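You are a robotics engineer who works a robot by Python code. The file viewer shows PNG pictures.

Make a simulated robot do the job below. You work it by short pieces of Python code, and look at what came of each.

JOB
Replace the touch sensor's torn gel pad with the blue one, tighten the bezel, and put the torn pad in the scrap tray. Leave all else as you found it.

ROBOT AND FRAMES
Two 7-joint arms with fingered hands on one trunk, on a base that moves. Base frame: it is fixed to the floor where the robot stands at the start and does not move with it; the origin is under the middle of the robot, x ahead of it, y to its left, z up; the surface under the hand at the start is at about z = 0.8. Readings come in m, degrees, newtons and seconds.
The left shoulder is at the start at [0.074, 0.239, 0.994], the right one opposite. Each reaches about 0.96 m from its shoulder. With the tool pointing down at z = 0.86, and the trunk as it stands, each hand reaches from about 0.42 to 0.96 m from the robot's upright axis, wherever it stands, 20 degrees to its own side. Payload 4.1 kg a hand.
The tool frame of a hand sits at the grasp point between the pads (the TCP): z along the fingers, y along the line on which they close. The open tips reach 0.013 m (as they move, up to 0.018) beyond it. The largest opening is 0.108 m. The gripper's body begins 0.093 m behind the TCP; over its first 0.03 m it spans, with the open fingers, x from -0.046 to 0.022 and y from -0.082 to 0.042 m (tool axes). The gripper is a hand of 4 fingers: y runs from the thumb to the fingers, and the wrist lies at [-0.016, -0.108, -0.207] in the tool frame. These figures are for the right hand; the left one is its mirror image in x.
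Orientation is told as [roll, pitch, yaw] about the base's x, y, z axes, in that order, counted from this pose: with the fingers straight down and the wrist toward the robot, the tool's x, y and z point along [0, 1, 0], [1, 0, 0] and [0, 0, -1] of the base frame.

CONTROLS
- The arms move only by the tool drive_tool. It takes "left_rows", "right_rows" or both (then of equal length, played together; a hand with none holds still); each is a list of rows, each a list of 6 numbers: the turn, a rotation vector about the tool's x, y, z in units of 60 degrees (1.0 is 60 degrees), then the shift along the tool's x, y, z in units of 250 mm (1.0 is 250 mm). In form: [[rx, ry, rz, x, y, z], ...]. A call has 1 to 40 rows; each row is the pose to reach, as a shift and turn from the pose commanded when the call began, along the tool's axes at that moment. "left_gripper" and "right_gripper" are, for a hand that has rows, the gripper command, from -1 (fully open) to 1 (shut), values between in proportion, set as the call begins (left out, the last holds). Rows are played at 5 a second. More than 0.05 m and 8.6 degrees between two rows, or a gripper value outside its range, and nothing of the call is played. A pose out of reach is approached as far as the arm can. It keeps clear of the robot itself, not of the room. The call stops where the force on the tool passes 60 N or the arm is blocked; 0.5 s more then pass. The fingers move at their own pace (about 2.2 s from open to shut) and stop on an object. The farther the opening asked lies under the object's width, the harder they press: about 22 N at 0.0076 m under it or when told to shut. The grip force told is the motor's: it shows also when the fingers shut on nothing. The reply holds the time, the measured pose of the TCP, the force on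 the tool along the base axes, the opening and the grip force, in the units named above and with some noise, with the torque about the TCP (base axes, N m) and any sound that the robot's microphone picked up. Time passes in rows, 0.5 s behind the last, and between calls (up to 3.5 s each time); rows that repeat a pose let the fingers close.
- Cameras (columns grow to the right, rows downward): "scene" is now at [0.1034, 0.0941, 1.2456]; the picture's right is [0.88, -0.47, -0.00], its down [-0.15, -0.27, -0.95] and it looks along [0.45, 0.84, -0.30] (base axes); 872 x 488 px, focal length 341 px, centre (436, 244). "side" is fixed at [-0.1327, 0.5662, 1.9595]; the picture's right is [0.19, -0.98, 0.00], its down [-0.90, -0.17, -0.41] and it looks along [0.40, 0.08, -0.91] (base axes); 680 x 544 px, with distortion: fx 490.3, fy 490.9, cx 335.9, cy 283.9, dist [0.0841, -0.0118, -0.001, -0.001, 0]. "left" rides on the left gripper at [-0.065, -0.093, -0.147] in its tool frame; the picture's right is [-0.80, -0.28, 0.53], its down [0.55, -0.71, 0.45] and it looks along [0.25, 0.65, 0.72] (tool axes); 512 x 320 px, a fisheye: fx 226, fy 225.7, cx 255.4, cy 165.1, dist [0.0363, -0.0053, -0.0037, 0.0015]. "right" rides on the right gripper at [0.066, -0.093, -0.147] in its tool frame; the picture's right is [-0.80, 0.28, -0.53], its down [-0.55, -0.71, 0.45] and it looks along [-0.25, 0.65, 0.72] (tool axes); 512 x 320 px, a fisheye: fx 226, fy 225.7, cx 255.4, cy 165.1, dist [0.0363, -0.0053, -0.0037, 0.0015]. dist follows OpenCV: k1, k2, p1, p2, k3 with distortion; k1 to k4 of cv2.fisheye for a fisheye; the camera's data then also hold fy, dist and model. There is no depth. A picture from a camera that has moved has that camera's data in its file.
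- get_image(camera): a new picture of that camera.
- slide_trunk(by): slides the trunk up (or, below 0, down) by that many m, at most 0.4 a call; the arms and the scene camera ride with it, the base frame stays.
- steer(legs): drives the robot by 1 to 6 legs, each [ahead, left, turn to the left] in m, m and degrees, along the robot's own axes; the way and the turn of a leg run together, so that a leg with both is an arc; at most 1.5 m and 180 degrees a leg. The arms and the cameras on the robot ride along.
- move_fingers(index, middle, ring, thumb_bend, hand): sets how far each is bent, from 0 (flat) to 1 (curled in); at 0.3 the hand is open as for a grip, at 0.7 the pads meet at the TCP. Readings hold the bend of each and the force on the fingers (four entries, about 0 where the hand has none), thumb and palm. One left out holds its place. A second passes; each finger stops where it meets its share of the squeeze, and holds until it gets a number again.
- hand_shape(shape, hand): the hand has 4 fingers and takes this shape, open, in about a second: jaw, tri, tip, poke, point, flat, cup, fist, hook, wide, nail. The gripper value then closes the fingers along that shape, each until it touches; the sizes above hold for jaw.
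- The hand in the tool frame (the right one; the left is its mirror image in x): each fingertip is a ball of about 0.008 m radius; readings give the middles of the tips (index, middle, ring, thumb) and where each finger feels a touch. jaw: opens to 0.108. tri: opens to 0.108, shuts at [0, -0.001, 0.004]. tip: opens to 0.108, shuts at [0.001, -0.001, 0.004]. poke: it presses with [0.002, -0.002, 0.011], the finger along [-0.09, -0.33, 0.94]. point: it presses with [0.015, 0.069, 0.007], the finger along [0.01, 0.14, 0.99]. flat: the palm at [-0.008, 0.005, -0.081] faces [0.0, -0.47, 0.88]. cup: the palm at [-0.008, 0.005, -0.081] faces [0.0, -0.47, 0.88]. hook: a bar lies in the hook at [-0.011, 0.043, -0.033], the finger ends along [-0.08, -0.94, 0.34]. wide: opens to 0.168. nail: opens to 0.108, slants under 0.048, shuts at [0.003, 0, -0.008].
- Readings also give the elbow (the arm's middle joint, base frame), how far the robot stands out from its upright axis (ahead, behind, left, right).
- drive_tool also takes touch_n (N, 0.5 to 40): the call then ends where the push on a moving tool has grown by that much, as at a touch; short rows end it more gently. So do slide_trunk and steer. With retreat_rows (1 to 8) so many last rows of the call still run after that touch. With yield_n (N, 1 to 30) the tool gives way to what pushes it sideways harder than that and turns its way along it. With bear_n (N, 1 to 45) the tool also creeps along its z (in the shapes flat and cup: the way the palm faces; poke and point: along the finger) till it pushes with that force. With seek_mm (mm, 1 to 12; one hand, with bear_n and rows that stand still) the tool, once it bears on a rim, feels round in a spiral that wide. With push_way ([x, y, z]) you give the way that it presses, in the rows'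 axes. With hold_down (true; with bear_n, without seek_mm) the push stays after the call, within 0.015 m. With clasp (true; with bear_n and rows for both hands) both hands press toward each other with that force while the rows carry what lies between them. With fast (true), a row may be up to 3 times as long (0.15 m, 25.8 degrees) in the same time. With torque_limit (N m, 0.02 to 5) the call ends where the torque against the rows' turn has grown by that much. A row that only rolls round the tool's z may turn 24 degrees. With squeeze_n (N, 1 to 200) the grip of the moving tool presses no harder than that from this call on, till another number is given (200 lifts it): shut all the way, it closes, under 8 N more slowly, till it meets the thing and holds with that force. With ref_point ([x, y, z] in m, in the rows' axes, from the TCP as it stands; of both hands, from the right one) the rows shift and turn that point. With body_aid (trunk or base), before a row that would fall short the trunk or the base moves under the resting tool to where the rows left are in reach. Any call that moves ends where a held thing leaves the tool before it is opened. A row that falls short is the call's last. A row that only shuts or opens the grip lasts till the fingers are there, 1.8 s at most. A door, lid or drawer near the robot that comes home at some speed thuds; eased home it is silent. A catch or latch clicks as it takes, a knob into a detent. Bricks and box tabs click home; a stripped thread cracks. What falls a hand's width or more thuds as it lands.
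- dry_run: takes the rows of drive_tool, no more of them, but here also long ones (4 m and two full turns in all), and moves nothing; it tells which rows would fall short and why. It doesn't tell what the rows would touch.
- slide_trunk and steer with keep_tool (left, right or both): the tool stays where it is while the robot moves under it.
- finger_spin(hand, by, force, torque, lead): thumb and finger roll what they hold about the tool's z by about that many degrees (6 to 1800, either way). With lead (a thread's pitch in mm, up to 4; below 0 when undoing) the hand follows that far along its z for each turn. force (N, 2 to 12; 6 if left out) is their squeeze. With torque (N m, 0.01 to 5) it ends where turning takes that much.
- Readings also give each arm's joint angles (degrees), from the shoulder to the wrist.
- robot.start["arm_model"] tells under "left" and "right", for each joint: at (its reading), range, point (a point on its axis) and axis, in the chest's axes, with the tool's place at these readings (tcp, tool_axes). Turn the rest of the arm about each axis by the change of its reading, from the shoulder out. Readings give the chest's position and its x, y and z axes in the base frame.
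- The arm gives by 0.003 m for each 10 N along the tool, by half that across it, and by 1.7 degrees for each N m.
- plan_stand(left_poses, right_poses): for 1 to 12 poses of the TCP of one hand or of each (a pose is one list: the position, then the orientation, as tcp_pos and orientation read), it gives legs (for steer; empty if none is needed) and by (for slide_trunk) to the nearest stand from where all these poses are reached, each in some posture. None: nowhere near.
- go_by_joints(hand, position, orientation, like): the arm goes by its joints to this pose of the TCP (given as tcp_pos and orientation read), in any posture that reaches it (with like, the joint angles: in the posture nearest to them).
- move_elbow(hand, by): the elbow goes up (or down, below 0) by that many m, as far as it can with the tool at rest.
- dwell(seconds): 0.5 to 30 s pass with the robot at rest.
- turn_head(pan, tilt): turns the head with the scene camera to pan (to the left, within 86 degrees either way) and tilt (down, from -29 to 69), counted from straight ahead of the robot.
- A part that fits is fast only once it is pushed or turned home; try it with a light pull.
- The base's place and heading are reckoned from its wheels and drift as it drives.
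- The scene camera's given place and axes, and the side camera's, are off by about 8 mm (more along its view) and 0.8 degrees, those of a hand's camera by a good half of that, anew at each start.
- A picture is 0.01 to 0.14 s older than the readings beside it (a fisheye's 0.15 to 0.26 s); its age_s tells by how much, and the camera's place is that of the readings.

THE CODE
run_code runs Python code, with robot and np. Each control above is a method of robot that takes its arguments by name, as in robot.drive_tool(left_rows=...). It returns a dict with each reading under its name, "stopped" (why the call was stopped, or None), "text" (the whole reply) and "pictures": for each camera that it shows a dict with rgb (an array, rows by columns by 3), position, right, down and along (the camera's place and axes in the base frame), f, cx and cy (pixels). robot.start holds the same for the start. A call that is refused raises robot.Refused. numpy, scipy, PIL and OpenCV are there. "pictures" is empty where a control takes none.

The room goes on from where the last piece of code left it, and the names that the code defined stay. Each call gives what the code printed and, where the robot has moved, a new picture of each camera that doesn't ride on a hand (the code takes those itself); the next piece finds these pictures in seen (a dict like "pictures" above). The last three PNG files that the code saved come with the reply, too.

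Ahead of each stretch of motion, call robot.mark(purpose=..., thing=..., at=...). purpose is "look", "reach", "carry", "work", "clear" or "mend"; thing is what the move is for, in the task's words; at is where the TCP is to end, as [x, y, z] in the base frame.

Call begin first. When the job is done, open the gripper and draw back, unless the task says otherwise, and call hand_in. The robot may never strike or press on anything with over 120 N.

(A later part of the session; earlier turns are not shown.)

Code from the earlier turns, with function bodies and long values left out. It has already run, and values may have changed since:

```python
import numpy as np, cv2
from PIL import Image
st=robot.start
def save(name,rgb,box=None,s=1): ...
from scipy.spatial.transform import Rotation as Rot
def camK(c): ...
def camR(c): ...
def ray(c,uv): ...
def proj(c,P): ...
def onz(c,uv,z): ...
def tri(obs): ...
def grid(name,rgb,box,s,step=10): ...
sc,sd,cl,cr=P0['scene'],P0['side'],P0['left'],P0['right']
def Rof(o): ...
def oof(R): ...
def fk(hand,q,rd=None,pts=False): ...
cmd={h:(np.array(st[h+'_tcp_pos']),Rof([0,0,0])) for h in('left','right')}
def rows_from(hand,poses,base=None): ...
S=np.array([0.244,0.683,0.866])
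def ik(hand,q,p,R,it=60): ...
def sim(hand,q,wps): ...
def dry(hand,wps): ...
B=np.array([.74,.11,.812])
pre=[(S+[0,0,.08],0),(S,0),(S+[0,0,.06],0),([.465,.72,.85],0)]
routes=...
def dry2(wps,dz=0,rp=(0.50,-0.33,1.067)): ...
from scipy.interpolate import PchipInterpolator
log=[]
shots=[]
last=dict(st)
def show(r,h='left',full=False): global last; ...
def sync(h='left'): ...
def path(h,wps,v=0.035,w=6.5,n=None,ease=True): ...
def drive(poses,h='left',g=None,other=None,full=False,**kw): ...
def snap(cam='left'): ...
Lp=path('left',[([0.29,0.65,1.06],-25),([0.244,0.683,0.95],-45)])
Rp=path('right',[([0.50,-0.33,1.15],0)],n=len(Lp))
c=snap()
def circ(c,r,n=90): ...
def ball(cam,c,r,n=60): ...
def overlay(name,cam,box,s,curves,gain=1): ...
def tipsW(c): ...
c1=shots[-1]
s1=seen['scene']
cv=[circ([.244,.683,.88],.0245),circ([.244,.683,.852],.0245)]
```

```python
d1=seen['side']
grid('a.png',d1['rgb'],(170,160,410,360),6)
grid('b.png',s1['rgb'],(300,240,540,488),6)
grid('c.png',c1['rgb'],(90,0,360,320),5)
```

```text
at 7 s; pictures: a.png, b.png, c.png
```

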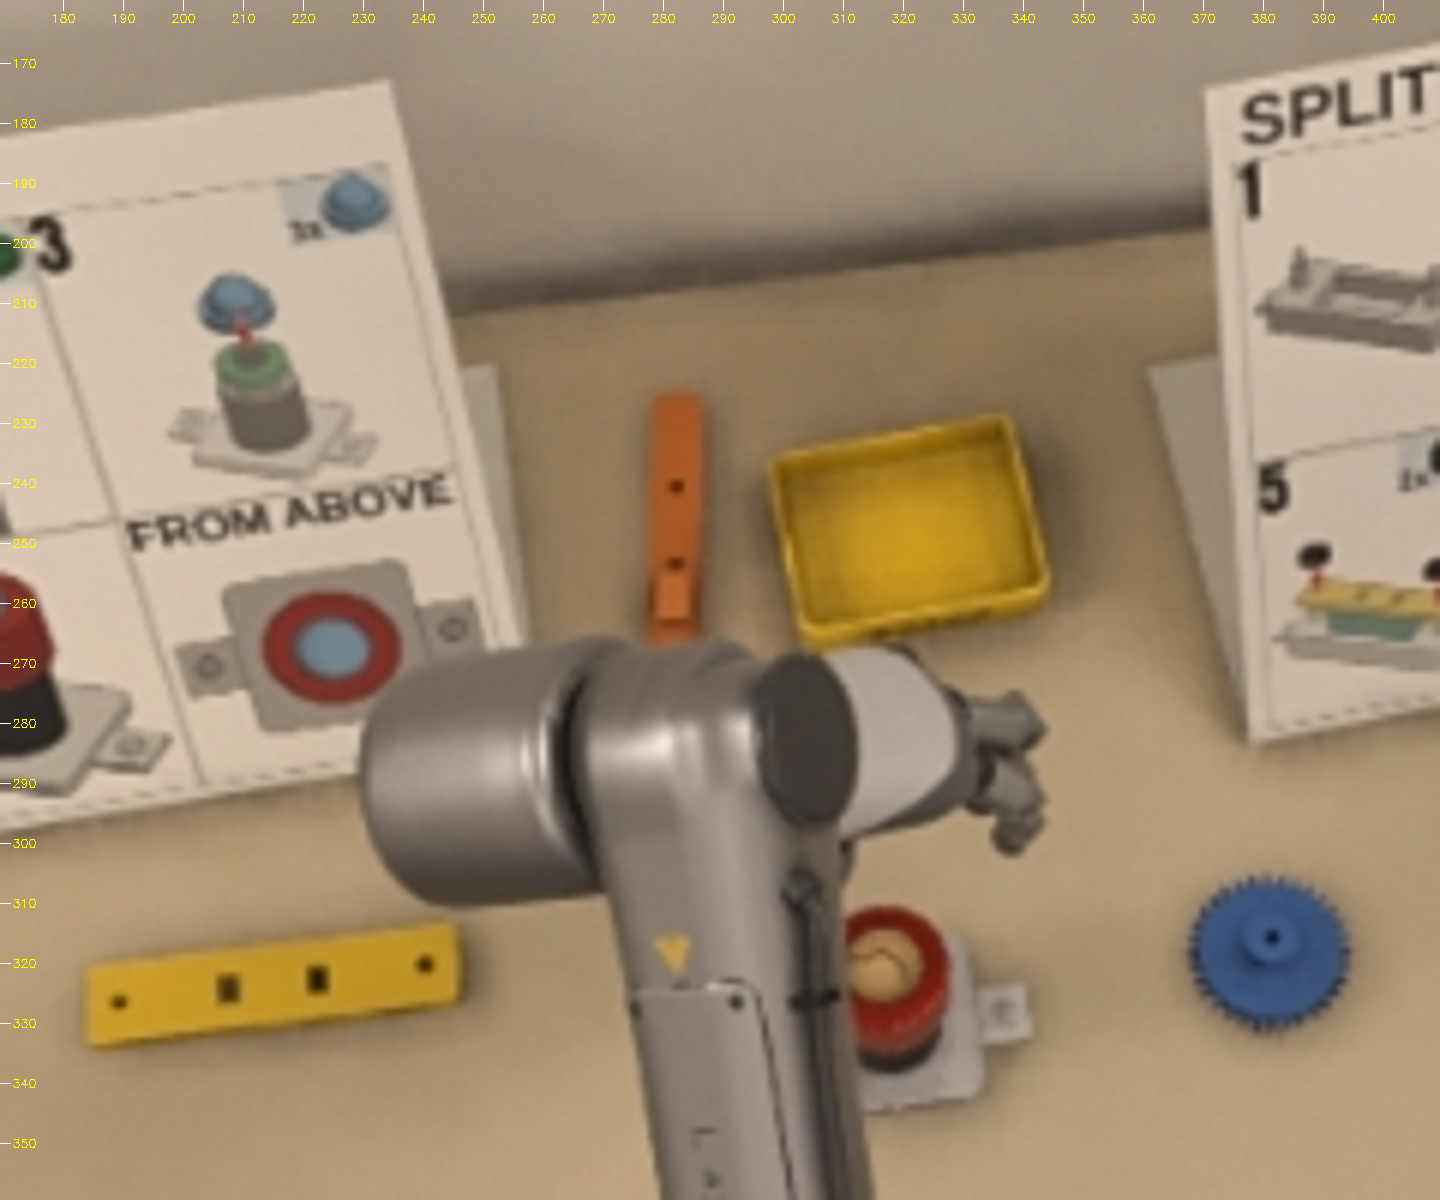

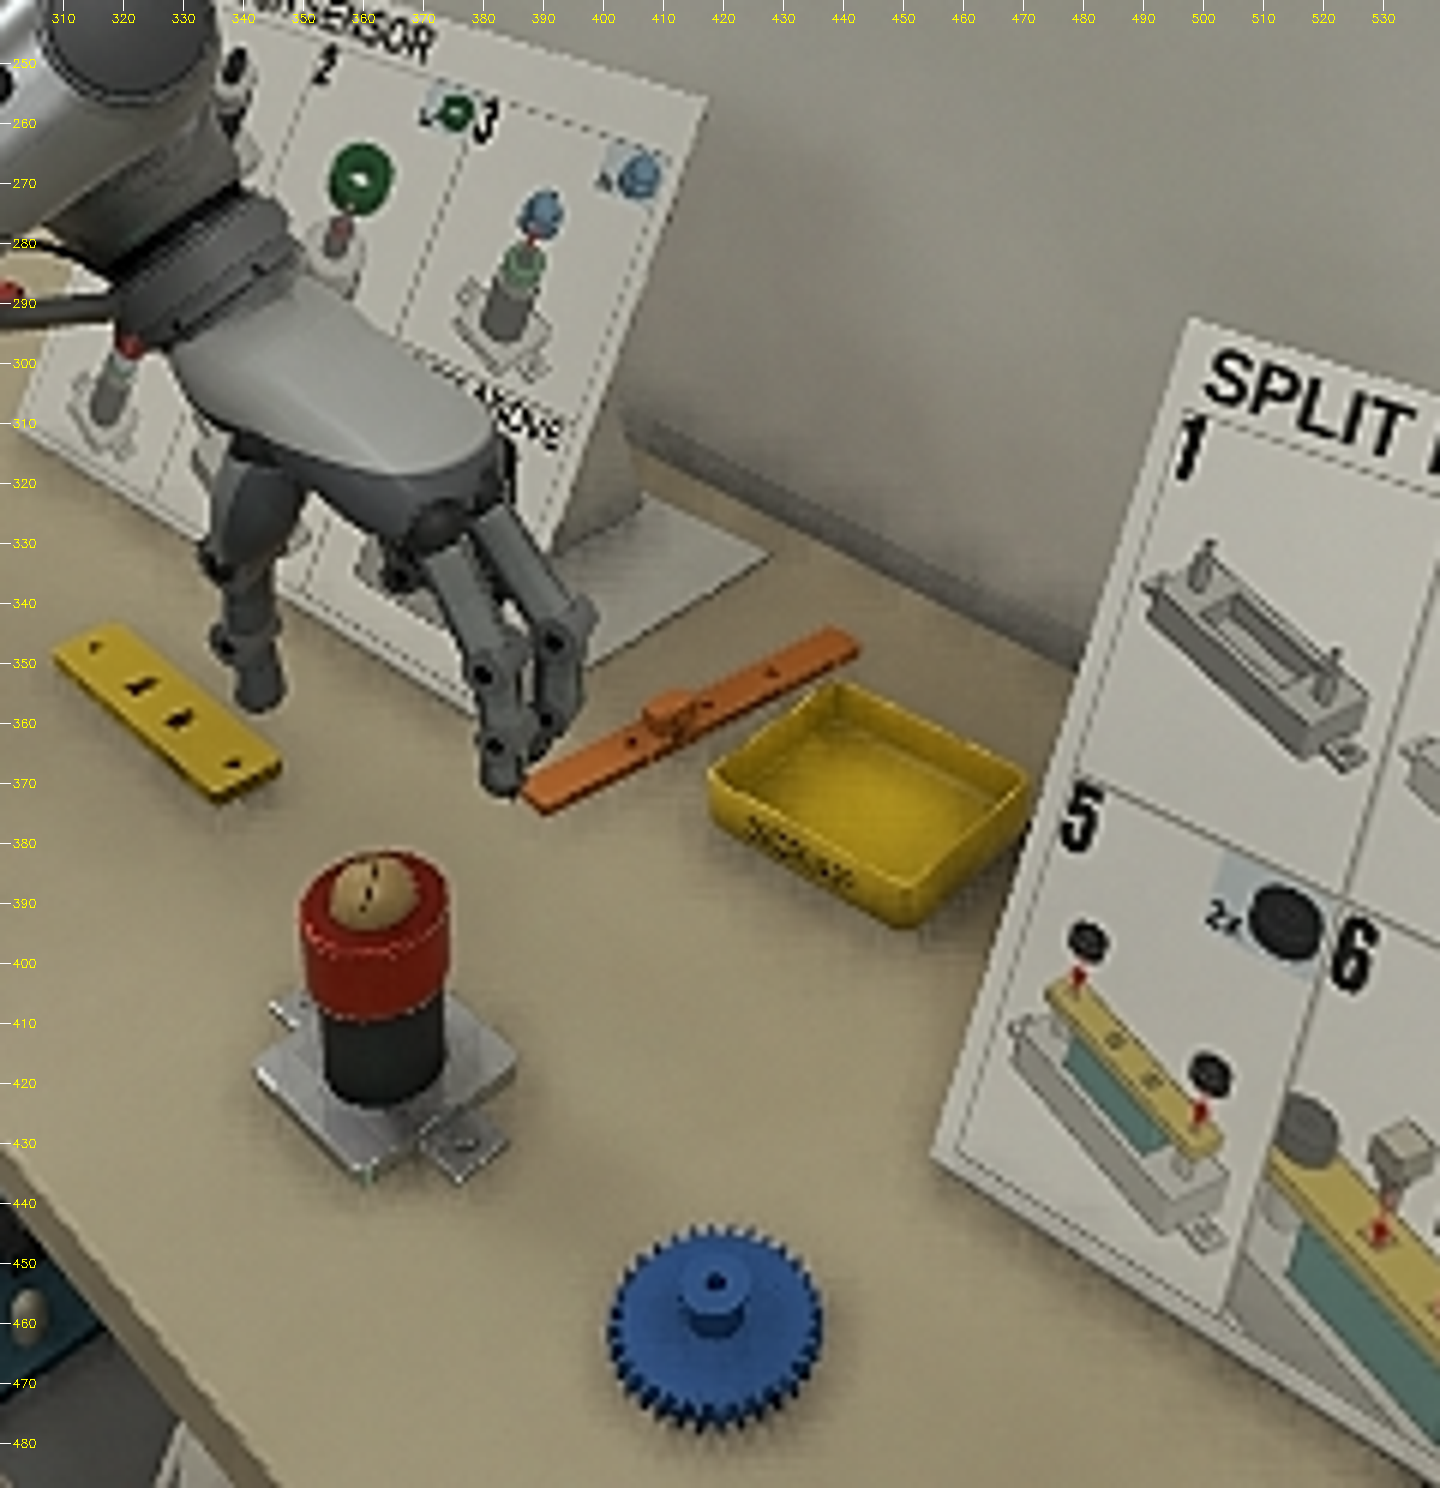

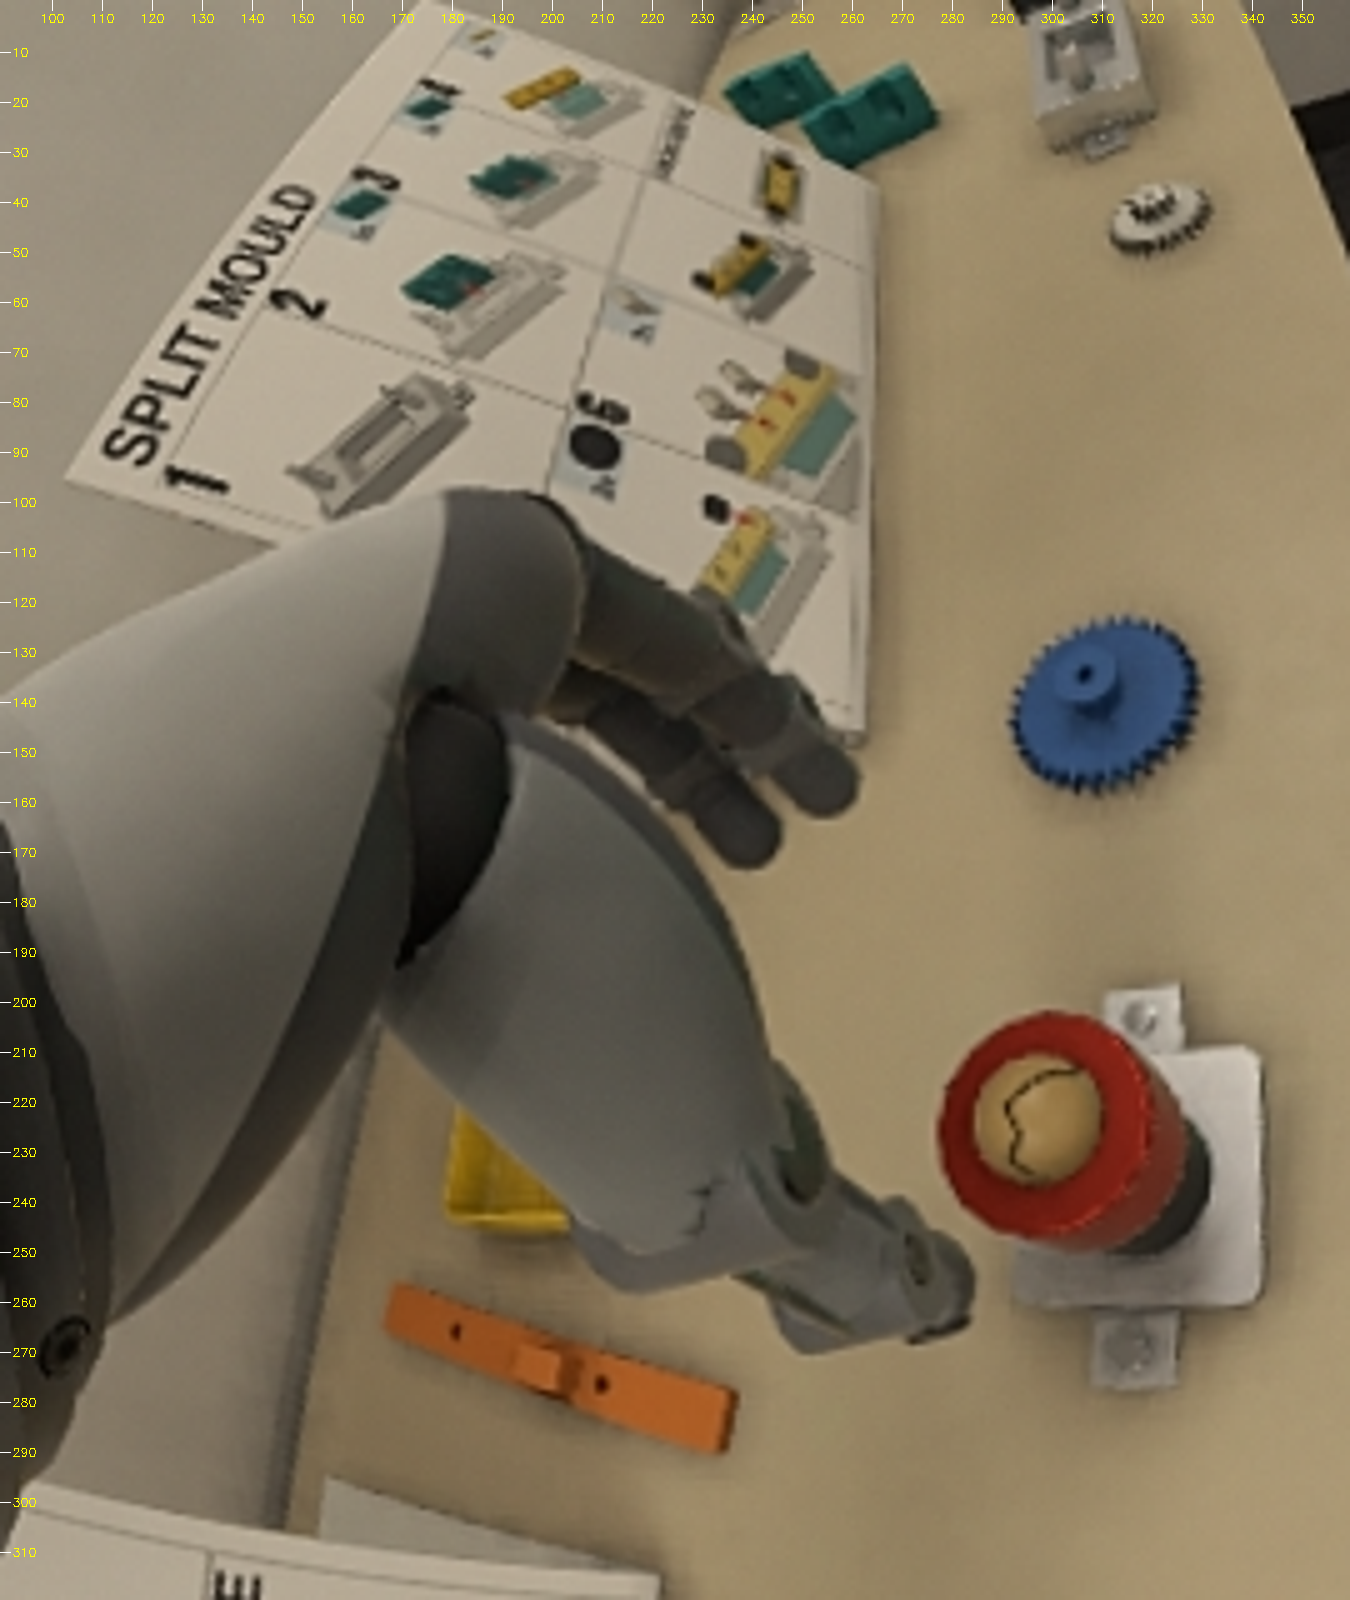

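```python
grid('a.png',cl['rgb'],(170,0,512,320),4.5)
grid('b.png',cr['rgb'],(100,100,340,320),6)
grid('c.png',d1['rgb'],(440,125,620,345),6)
```

```text
at 7 s; pictures: a.png, b.png, c.png
```

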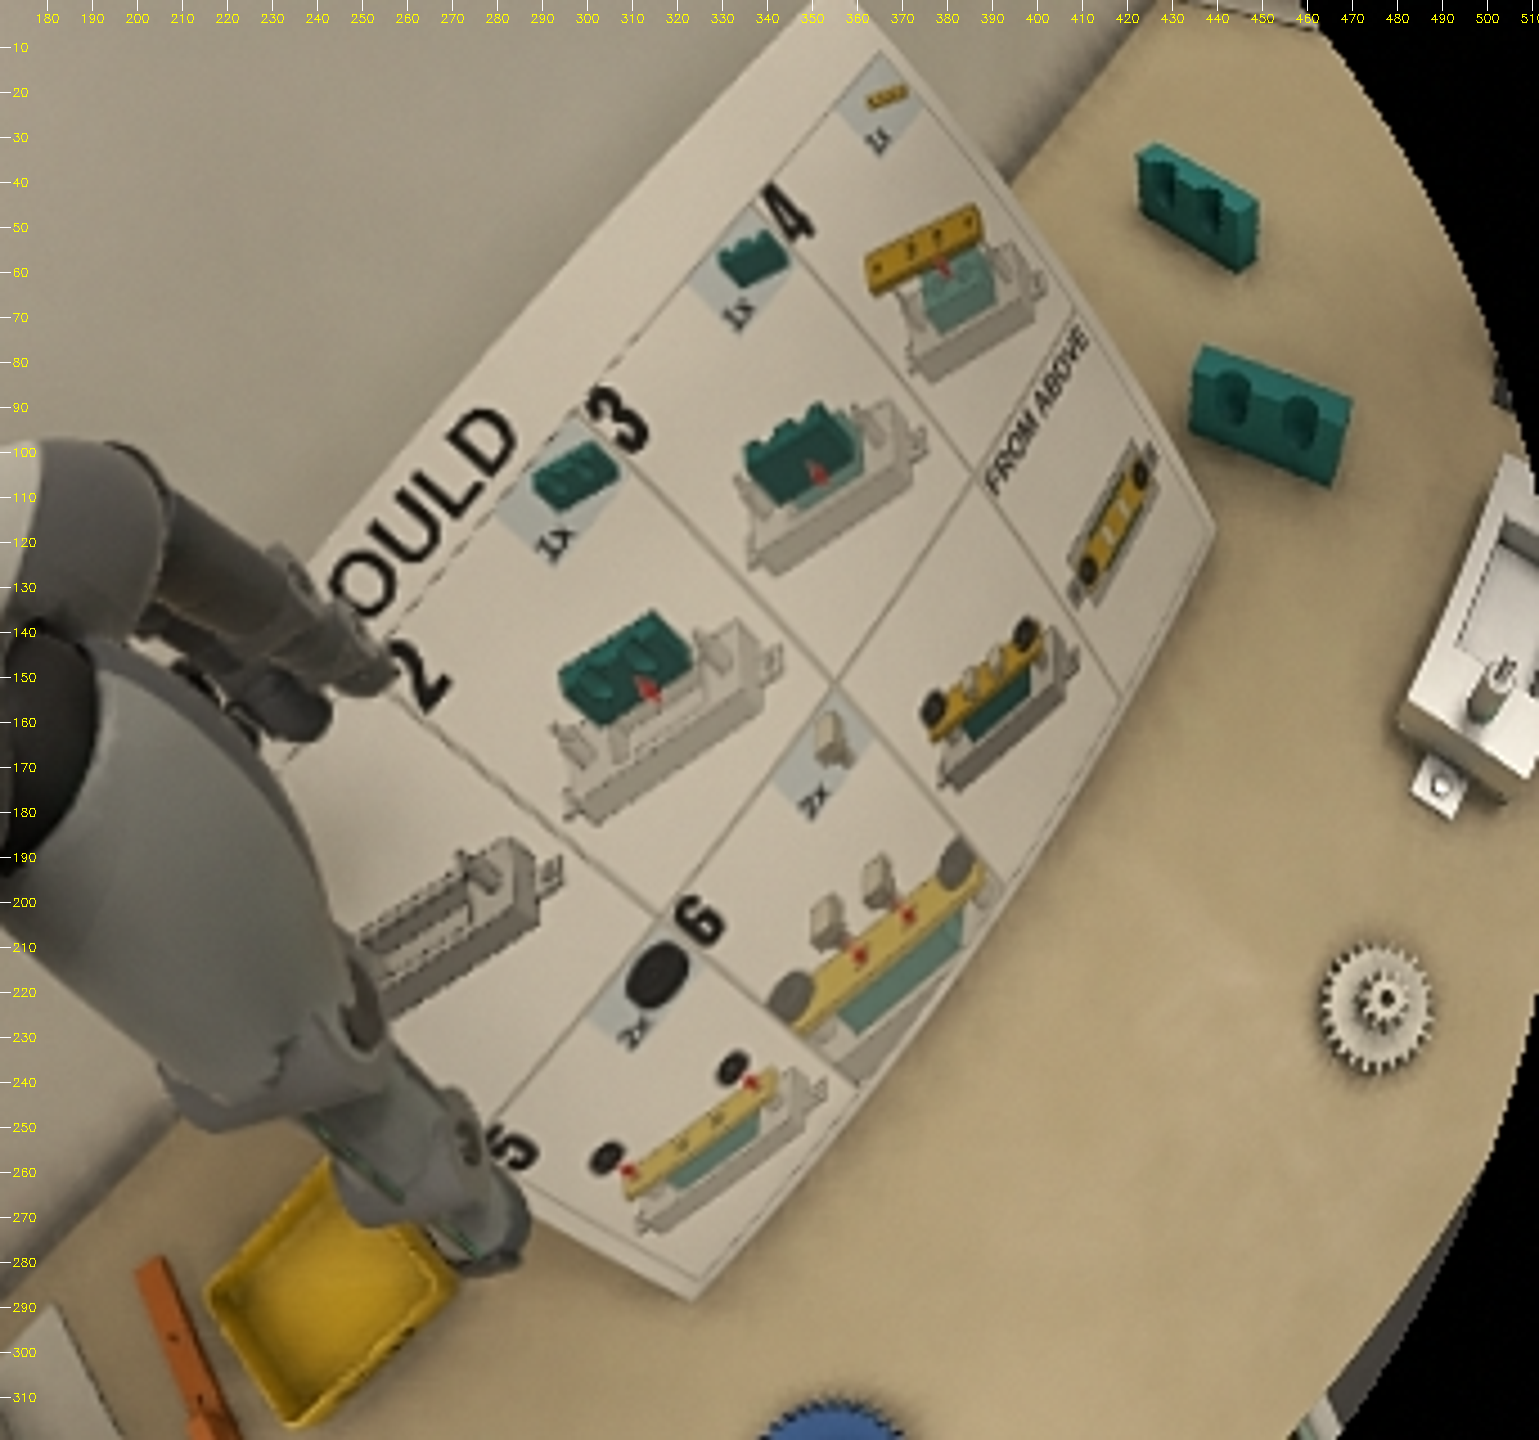

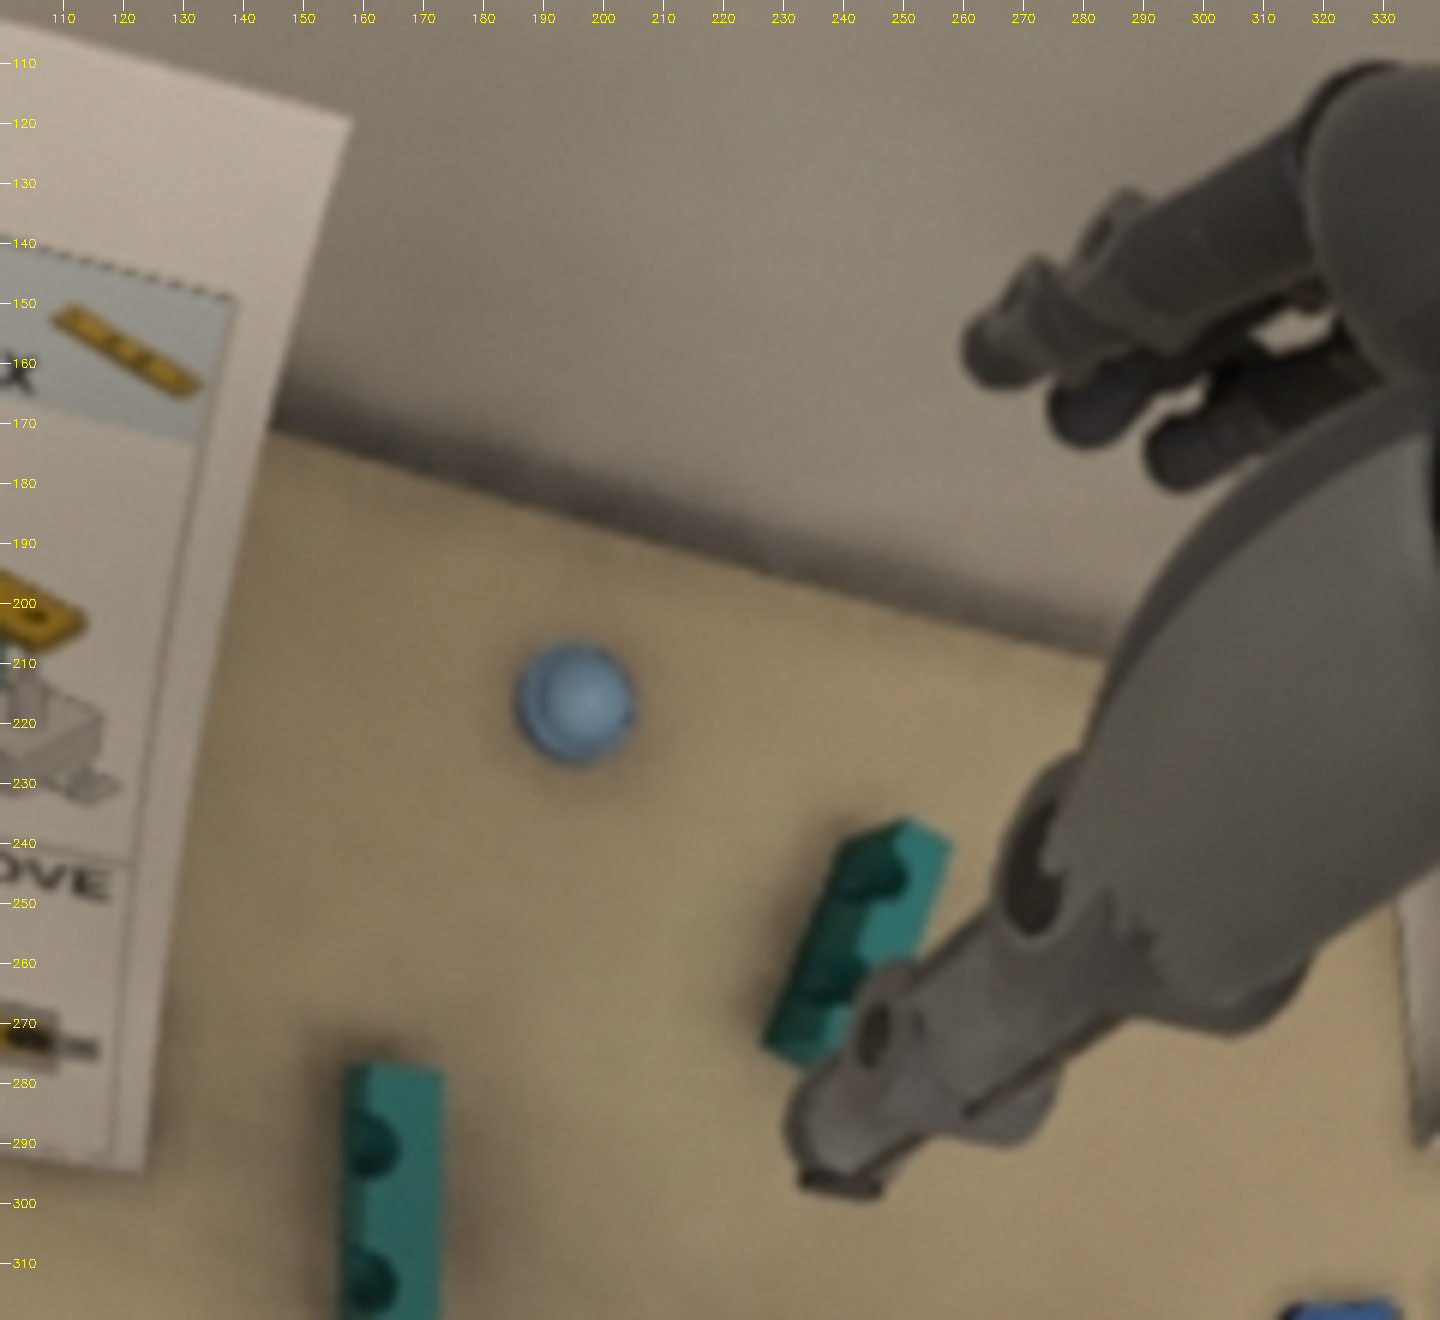

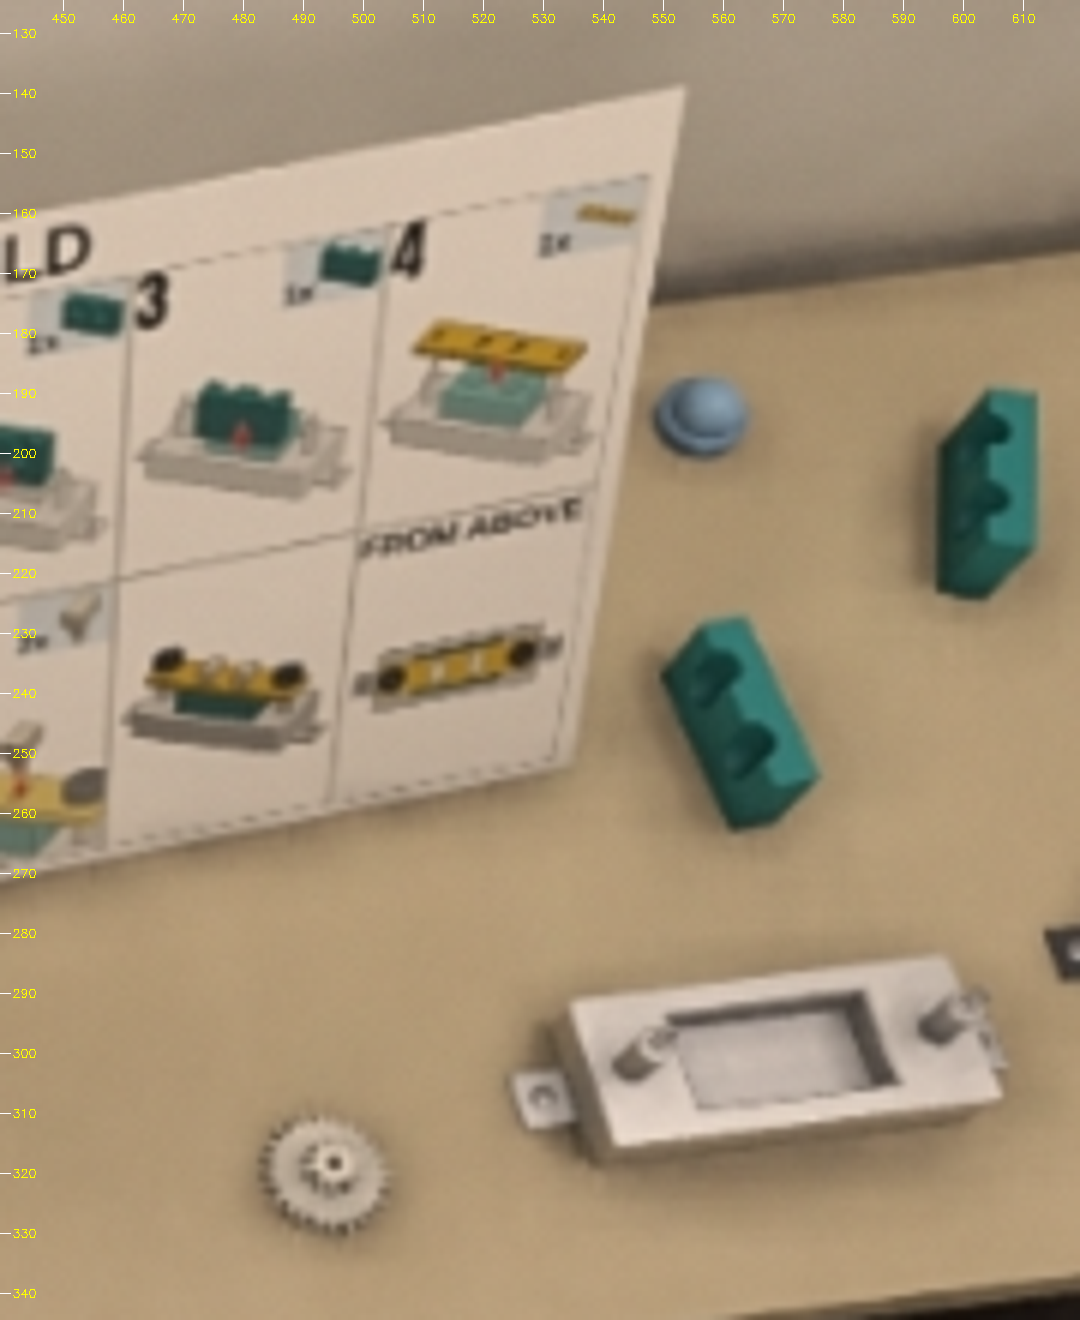

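```python
from scipy.optimize import least_squares
OBS=[]
def add(cam,kind,box,s,d,sig=0.6):
    for k,(X,Y) in d.items(): OBS.append((cam,kind,k,np.array([box[0]+X/s-.5,box[1]+Y/s-.5]),sig))
add(d1,'side',(170,160),6,dict(gear=(1272,937),ofar=(676,486),omid=(675,563),yr=(425,964),ysr=(318,979),ysl=(228,989),yl=(119,1002),tTR=(390,80),mTL=(1204,88),mBL=(1250,743),foot=(497,366),lugR=(1002,1010),k5l=(1314,555),bez=(886,966)))
add(d1,'side',(440,125),6,dict(mTR=(686,86),mBR=(573,765),wg=(334,1163),mlug=(543,1097),far=(522,654),fal=(391,680),k7l=(168,660),k7r=(289,675),a6r=(20,789),blue=(703,415),t2=(1036,392),t1=(746,618)))
add(sd,'side',(-0,0),1,dict(onear=(282.2,268.2),lugL=(299.7,333.5)))
add(s1,'scene',(300,240),6,dict(gear=(716,1281),onear=(631,742),omid=(707,705),ofar=(772,672),yr=(233,763),ysr=(180,719),ysl=(141,685),yl=(95,647),tTR=(708,98),mTL=(1189,317),mBL=(931,1158),foot=(770,555),lugR=(465,1141),k5l=(1088,942),k5r=(1210,1075),k2x=(1286,922),a6l=(1380,1232),bez=(375,895)))
add(c1,'left',(90,0),5,dict(gear=(1084,674),ofar=(456,1331),onear=(601,1384),foot=(326,1476),mTL=(65,478),mBL=(865,743),mBR=(879,186),lugR=(1140,1017),lugL=(1133,1349),k5r=(716,509),k2x=(595,446),a6l=(766,422),a6r=(789,399),k7l=(704,281),k7r=(749,241),bez=(1048,1123)))
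add(cl,'left',(170,0),4.5,dict(mBL=(694,1300),mBR=(1218,527),k5l=(606,1159),k5r=(733,1068),k2x=(657,975),a6l=(860,956),a6r=(908,915),k7l=(933,708),k7r=(1025,633),fal=(1088,571),far=(1140,474),wg=(1387,998),mlug=(1441,786),ofar=(174,1337),omid=(200,1400),foot=(52,1305)))
add(cr,'right',(100,100),6,dict(mTR=(353,119),mBR=(147,1171),far=(30,1040),blue=(577,703),t2=(953,845),t1=(443,1072)))
add(sc,'scene',(0,0),1,dict(gear=(417.5,392.5),onear=(403.5,317.2),omid=(416.5,312.2),ofar=(427.5,307.5),yr=(333.5,320.2),mBL=(456,376.5),bez=(357.3,332.3)))
FIX={}
tw=tipsW(c1);FIX.update(i1=tw[0],m1=tw[1],th1=tw[3])
tr=np.array(st['right_tcp_pos'])+np.array(st['right_fingertips'])@Rof(st['right_orientation']).T;FIX.update(ri=tr[0],rm=tr[1],rr=tr[2])
add(c1,'left',(90,0),5,dict(i1=(824,783),m1=(746,835)),2.0)
add(c1,'left',(90,0),5,dict(th1=(925,1290)),4.0)
add(s1,'scene',(300,240),6,dict(th1=(259,688),i1=(503,772)),1.0)
add(cr,'right',(100,100),6,dict(ri=(1000,351),rm=(1086,411),rr=(1181,455)),2.0)
kinds=['scene','side','left','right'];CAL={k:np.zeros(6) for k in kinds}
def corr(c,kind,x=None):
    x=CAL[kind] if x is None else x
    R=camR(c);Rn=Rot.from_rotvec(x[3:]).as_matrix()@R
    o=dict(c);o['position']=c['position']+R.T@x[:3];o['right'],o['down'],o['along']=Rn;return o
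def bundle(verbose=True):
    global LM
    names=sorted({o[2] for o in OBS}-set(FIX));names=[n for n in names if sum(o[2]==n for o in OBS)>1]
    ob=[o for o in OBS if o[2] in names or o[2] in FIX]
    cams={id(o[0]):(o[0],o[1]) for o in ob};ci=list(cams)
    X0=np.array([tri([(corr(o[0],o[1]),o[3]) for o in ob if o[2]==n])[0] for n in names])
    pri=np.concatenate([[.006,.006,.009]+[np.radians(.6)]*3]*2+[[.004,.004,.005]+[np.radians(.45)]*3]*2)
    pp=np.array([.0005]*3+[np.radians(.08)]*3)
    def res(x):
        cal=x[:24].reshape(4,6);pc=x[24:24+6*len(ci)].reshape(-1,6);P={**FIX,**dict(zip(names,x[24+6*len(ci):].reshape(-1,3)))}
        out=[]
        for j,i in enumerate(ci):
            c,k=cams[i];cc=corr(c,k,cal[kinds.index(k)]+pc[j]);oo=[o for o in ob if id(o[0])==i]
            out.append(((proj(cc,[P[o[2]] for o in oo])-[o[3] for o in oo])/np.array([o[4] for o in oo])[:,None]).ravel())
        return np.concatenate(out+[x[:24]/pri,(pc/pp).ravel()])
    r=least_squares(res,np.r_[np.concatenate([CAL[k] for k in kinds]),np.zeros(6*len(ci)),X0.ravel()],x_scale=0.001,loss='soft_l1',f_scale=2)
    for i,k in enumerate(kinds): CAL[k]=r.x[6*i:6*i+6]
    LM=dict(zip(names,r.x[24+6*len(ci):].reshape(-1,3)))
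    if verbose:
        for k in kinds: print(k,CAL[k][:3],np.degrees(CAL[k][3:]))
        print('rms',np.sqrt(np.mean(r.fun**2)))
        for o in ob:
            e=proj(corr(o[0],o[1]),{**FIX,**LM}[o[2]])[0]-o[3]
            if np.linalg.norm(e)>1.2: print(o[1],o[2],e)
bundle()
for k,v in LM.items(): print(k,v)
```

```text
scene [-0.0048  0.0031 -0.0065] [0.0481 0.2399 0.2128]
side [-0.0005  0.0043  0.0025] [0.3875 0.053  0.0513]
left [-0.0033  0.0061 -0.0073] [ 0.6696 -0.0302  0.2546]
right [-0.0022 -0.0015 -0.0005] [ 0.0555  0.1619 -0.1115]
rms 0.3183178147225279
left th1 [-1.2709  0.1756]
a6l [0.4676 0.431  0.8524]
a6r [0.4741 0.4068 0.8428]
bez [0.2333 0.682  0.8766]
blue [0.7413 0.1184 0.8059]
fal [0.5455 0.262  0.8582]
far [0.5675 0.2091 0.859 ]
foot [0.507  0.9197 0.804 ]
gear [0.2952 0.5343 0.821 ]
k2x [0.4796 0.4941 0.9125]
k5l [0.4392 0.5445 0.8818]
k5r [0.4511 0.492  0.866 ]
k7l [0.5209 0.3597 0.8871]
k7r [0.5329 0.3068 0.8707]
lugL [0.2206 0.7263 0.7994]
lugR [0.2486 0.6374 0.8047]
mBL [0.387  0.5572 0.8027]
mBR [0.551  0.1681 0.804 ]
mTL [0.524  0.6149 1.0637]
mTR [0.6909 0.2275 1.0618]
mlug [0.3906 0.177  0.8066]
ofar [0.4612 0.8253 0.8065]
omid [0.4241 0.8177 0.8055]
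onear [0.3829 0.8082 0.8066]
t1 [0.6129 0.1129 0.8417]
t2 [ 0.7443 -0.0034  0.8489]
tTR [0.471  0.9077 1.0642]
wg [0.3405 0.2618 0.819 ]
yl [0.1845 0.9925 0.8075]
yr [0.223  0.8753 0.8072]
ysl [0.1979 0.9508 0.8079]
ysr [0.2086 0.9161 0.8083]
at 7 s; pictures: none, as the robot has not moved
```

```python
S=np.array([0.2333,0.682,0.8766])
def tcp_for(P,yaw,off=(0.001,-0.0015,0.0)): return np.array(P)-Rof([0,0,yaw])@np.array(off)
g0=tcp_for([S[0],S[1],0.868],-50)
robot.mark(purpose='reach',thing='bezel',at=list(g0))
drive(path('left',[(g0+[0,0,.045],-49),(g0,-50)],v=0.018),g=-0.3,touch_n=6)
c2=snap();cc=corr(c2,'left')
cv=[circ(S,.0245),circ(S-[0,0,.028],.0245)]
overlay('a.png',cc,(200,130,360,290),7,cv+[ball(cc,t,.008) for t in tipsW(c2)[[0,1,3]]],1.3)
s2=snap('scene');ss=corr(s2,'scene')
overlay('b.png',ss,(320,335,420,445),8,cv+[ball(ss,t,.008,24) for t in tipsW(c2)[[0,1,3]]],1.3)
```

```text
t 11.0 stopped: None
   tcp_pos [0.235, 0.6819, 0.8686]
   orientation [0.4, -0.3, -50.2]
   wrist_force [-0.3, 0.5, -0.1]
   wrist_torque [-0.01, -0.03, 0.0]
   gripper_width 0.0708
   gripper_force 0.1
   finger forces [0.1, 0.1, 0.0, 0.0, 0.0, 0.0]
   fingertips [[-0.0089, 0.0428, 0.0047], [0.0099, 0.043, 0.0036], [0.027, -0.0077, -0.0601], [0.0049, -0.0423, 0.0027]]
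   elbow [-0.0919, 0.5687, 1.0077]
   joint angles [-38.2, 59.8, 55.9, 102.0, 107.7, -95.6, -65.5]
  * left joints allow a turn about the tool's z of [130.0, -200.0]
at 11 s; pictures: scene, side, a.png, b.png
```

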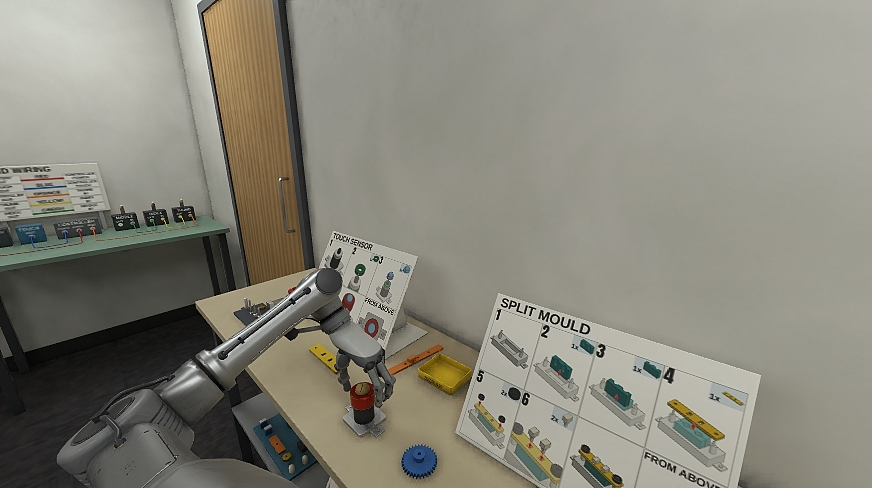

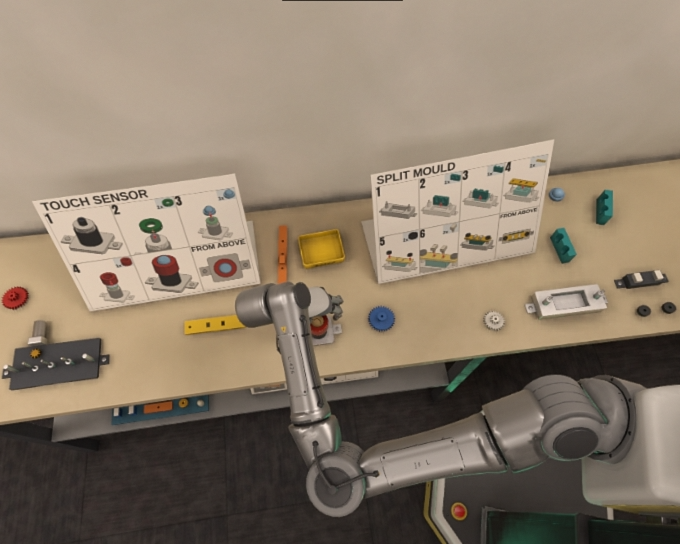

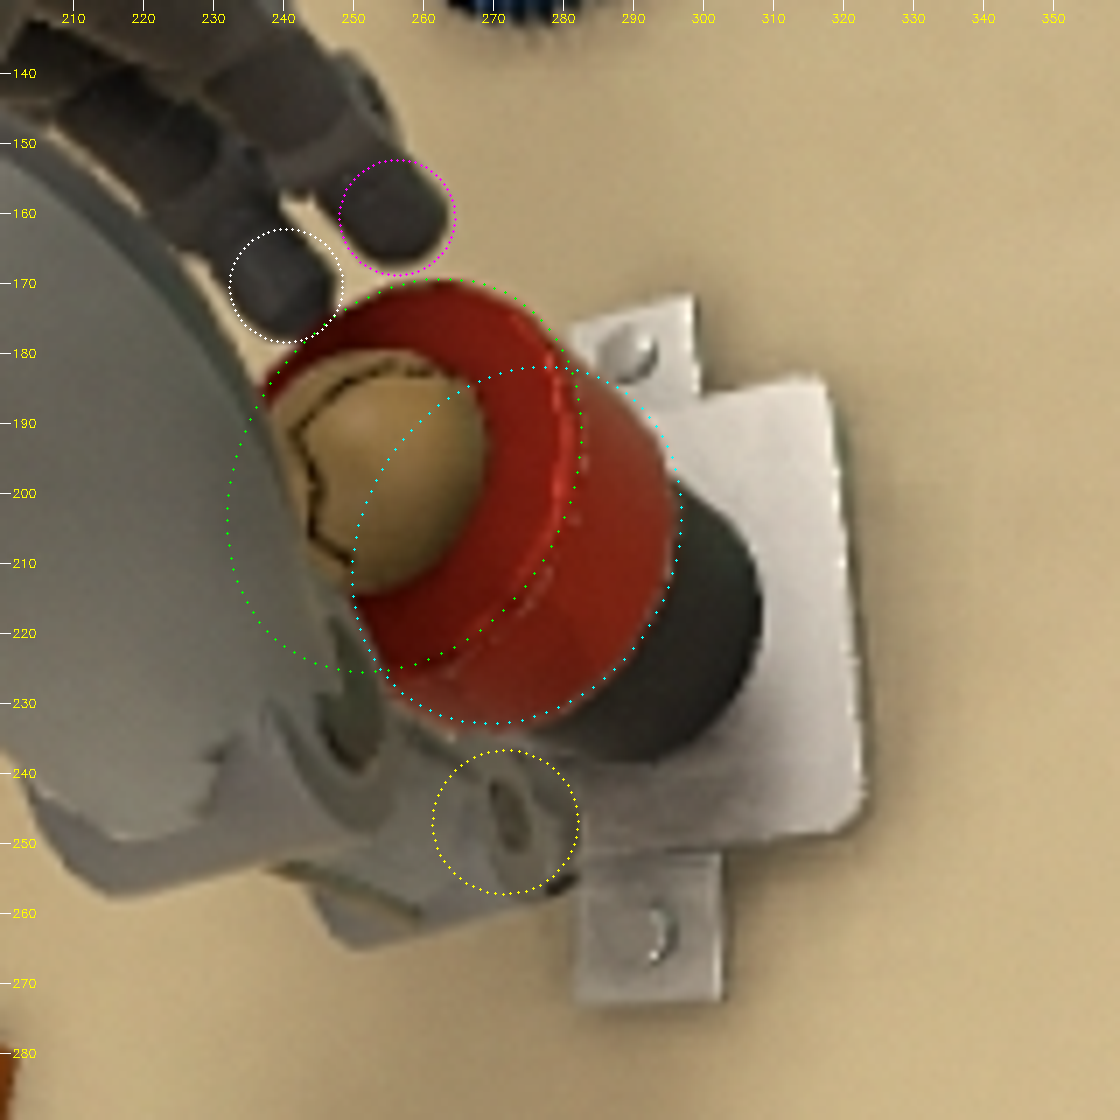

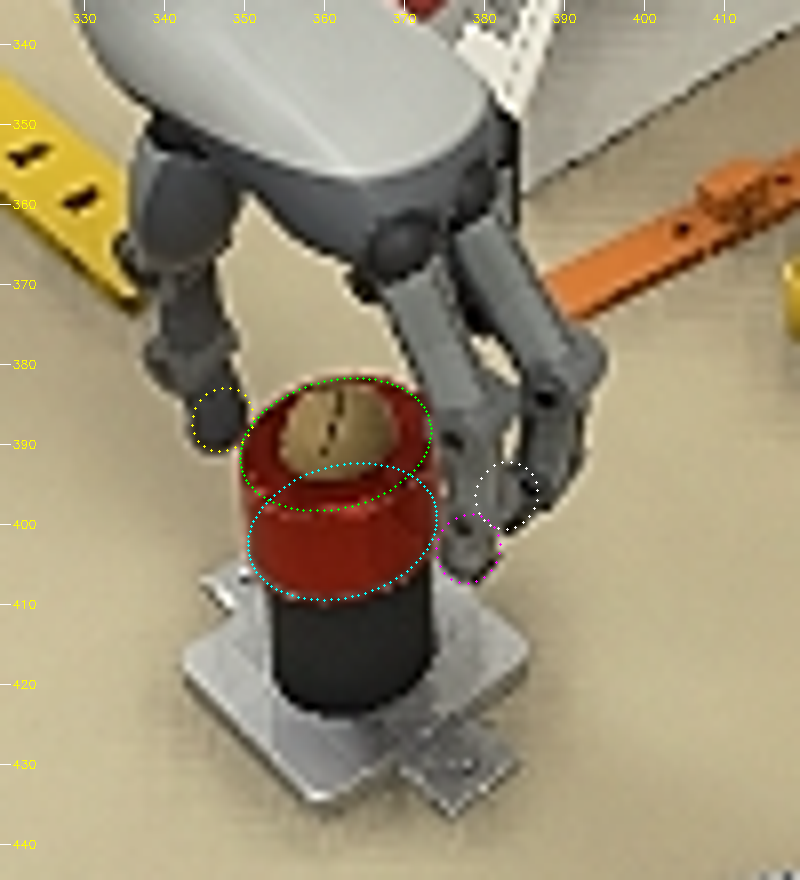

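```python
robot.mark(purpose='work',thing='bezel',at=list(g0))
r=drive([cmd['left']],g=1,full=True)
def tipcircle(r):
    t=np.array(r['left_fingertips'])[[0,1,3]]
    W=np.array(r['left_tcp_pos'])+t@Rof(r['left_orientation']).T
    def cc(t):
        A=2*(t[1:,:2]-t[0,:2]);b=(t[1:,:2]**2).sum(1)-(t[0,:2]**2).sum();c=np.linalg.solve(A,b);return c,np.linalg.norm(t[0,:2]-c)
    return cc(t),cc(W)
print(tipcircle(r))
c3=snap();cc=corr(c3,'left')
overlay('a.png',cc,(200,130,360,290),7,cv+[ball(cc,t,.008) for t in tipsW(c3)[[0,1,3]]],1.3)
```

```text
clock: 12.5
left_tcp_pos: [0.2351, 0.682, 0.8686]
left_orientation: [0.5, -0.3, -50.2]
left_wrist_force: [0.7, -0.3, 0.2]
left_mean force: [-0.04, 0.09, 0.01]
left_wrist_torque: [0.04, -0.01, -0.02]
left_gripper_width: 0.0457
left_gripper_force: 21.7
left_shape: tri
left_bend: [0.54, 0.54, 0.96, 0.52]
left_finger forces: [4.8, 4.8, 0.0, 0.0, 10.0, 0.0]
left_fingertips: [[-0.009, 0.0286, 0.0042], [0.0097, 0.0283, 0.0028], [0.0264, -0.0073, -0.0613], [0.0034, -0.0328, 0.003]]
left_touch: [[-0.008, 0.0239, 0.0045], [0.0079, 0.0244, 0.004], -, [0.0019, -0.0273, 0.0026]]
left_joint angles: [-38.2, 59.8, 55.9, 102.0, 107.7, -95.6, -65.5]
left_elbow: [-0.0919, 0.5687, 1.0077]
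right_tcp_pos: [0.4994, -0.3304, 1.1525]
right_orientation: [-0.1, 0.1, 0.0]
right_wrist_force: [0.1, 0.3, -0.8]
right_mean force: [-0.02, -0.03, 0.02]
right_wrist_torque: [0.0, 0.01, -0.02]
right_gripper_width: 0.108
right_gripper_force: 0.2
right_shape: jaw
right_bend: [0.3, 0.3, 0.3, 0.3]
right_finger forces: [0.1, 0.0, 0.1, 0.1, 0.0, 0.0]
right_fingertips: [[0.009, 0.0608, 0.0044], [-0.0102, 0.062, 0.0037], [-0.0278, 0.0622, 0.0001], [-0.007, -0.0607, 0.0021]]
right_joint angles: [76.5, 99.5, -43.8, 137.9, 90.3, -80.2, 62.7]
right_elbow: [0.1668, -0.5906, 1.2649]
left joints allow a turn about the tool's z of: [130.0, -200.0]
trunk travel left (down, up): [-0.64, 0.3]
robot x, y, heading: [0.0019, 0.003, 0.3]
stands out: [0.581, 0.289, 0.833, 0.666]
chest position: [0.0018, 0.0014, 1.1323]
chest axes: [[1.0, 0.0, -0.0014], [0.0, 1.0, -0.0009], [0.0014, 0.0009, 1.0]]
head pan, tilt: [61.7, 17.4]
((array([-0.0001, -0.0016]), np.float64(0.0314378997055456)), (array([0.234 , 0.6831]), np.float64(0.03143846789938671)))
at 12 s; pictures: scene, side, a.png
```

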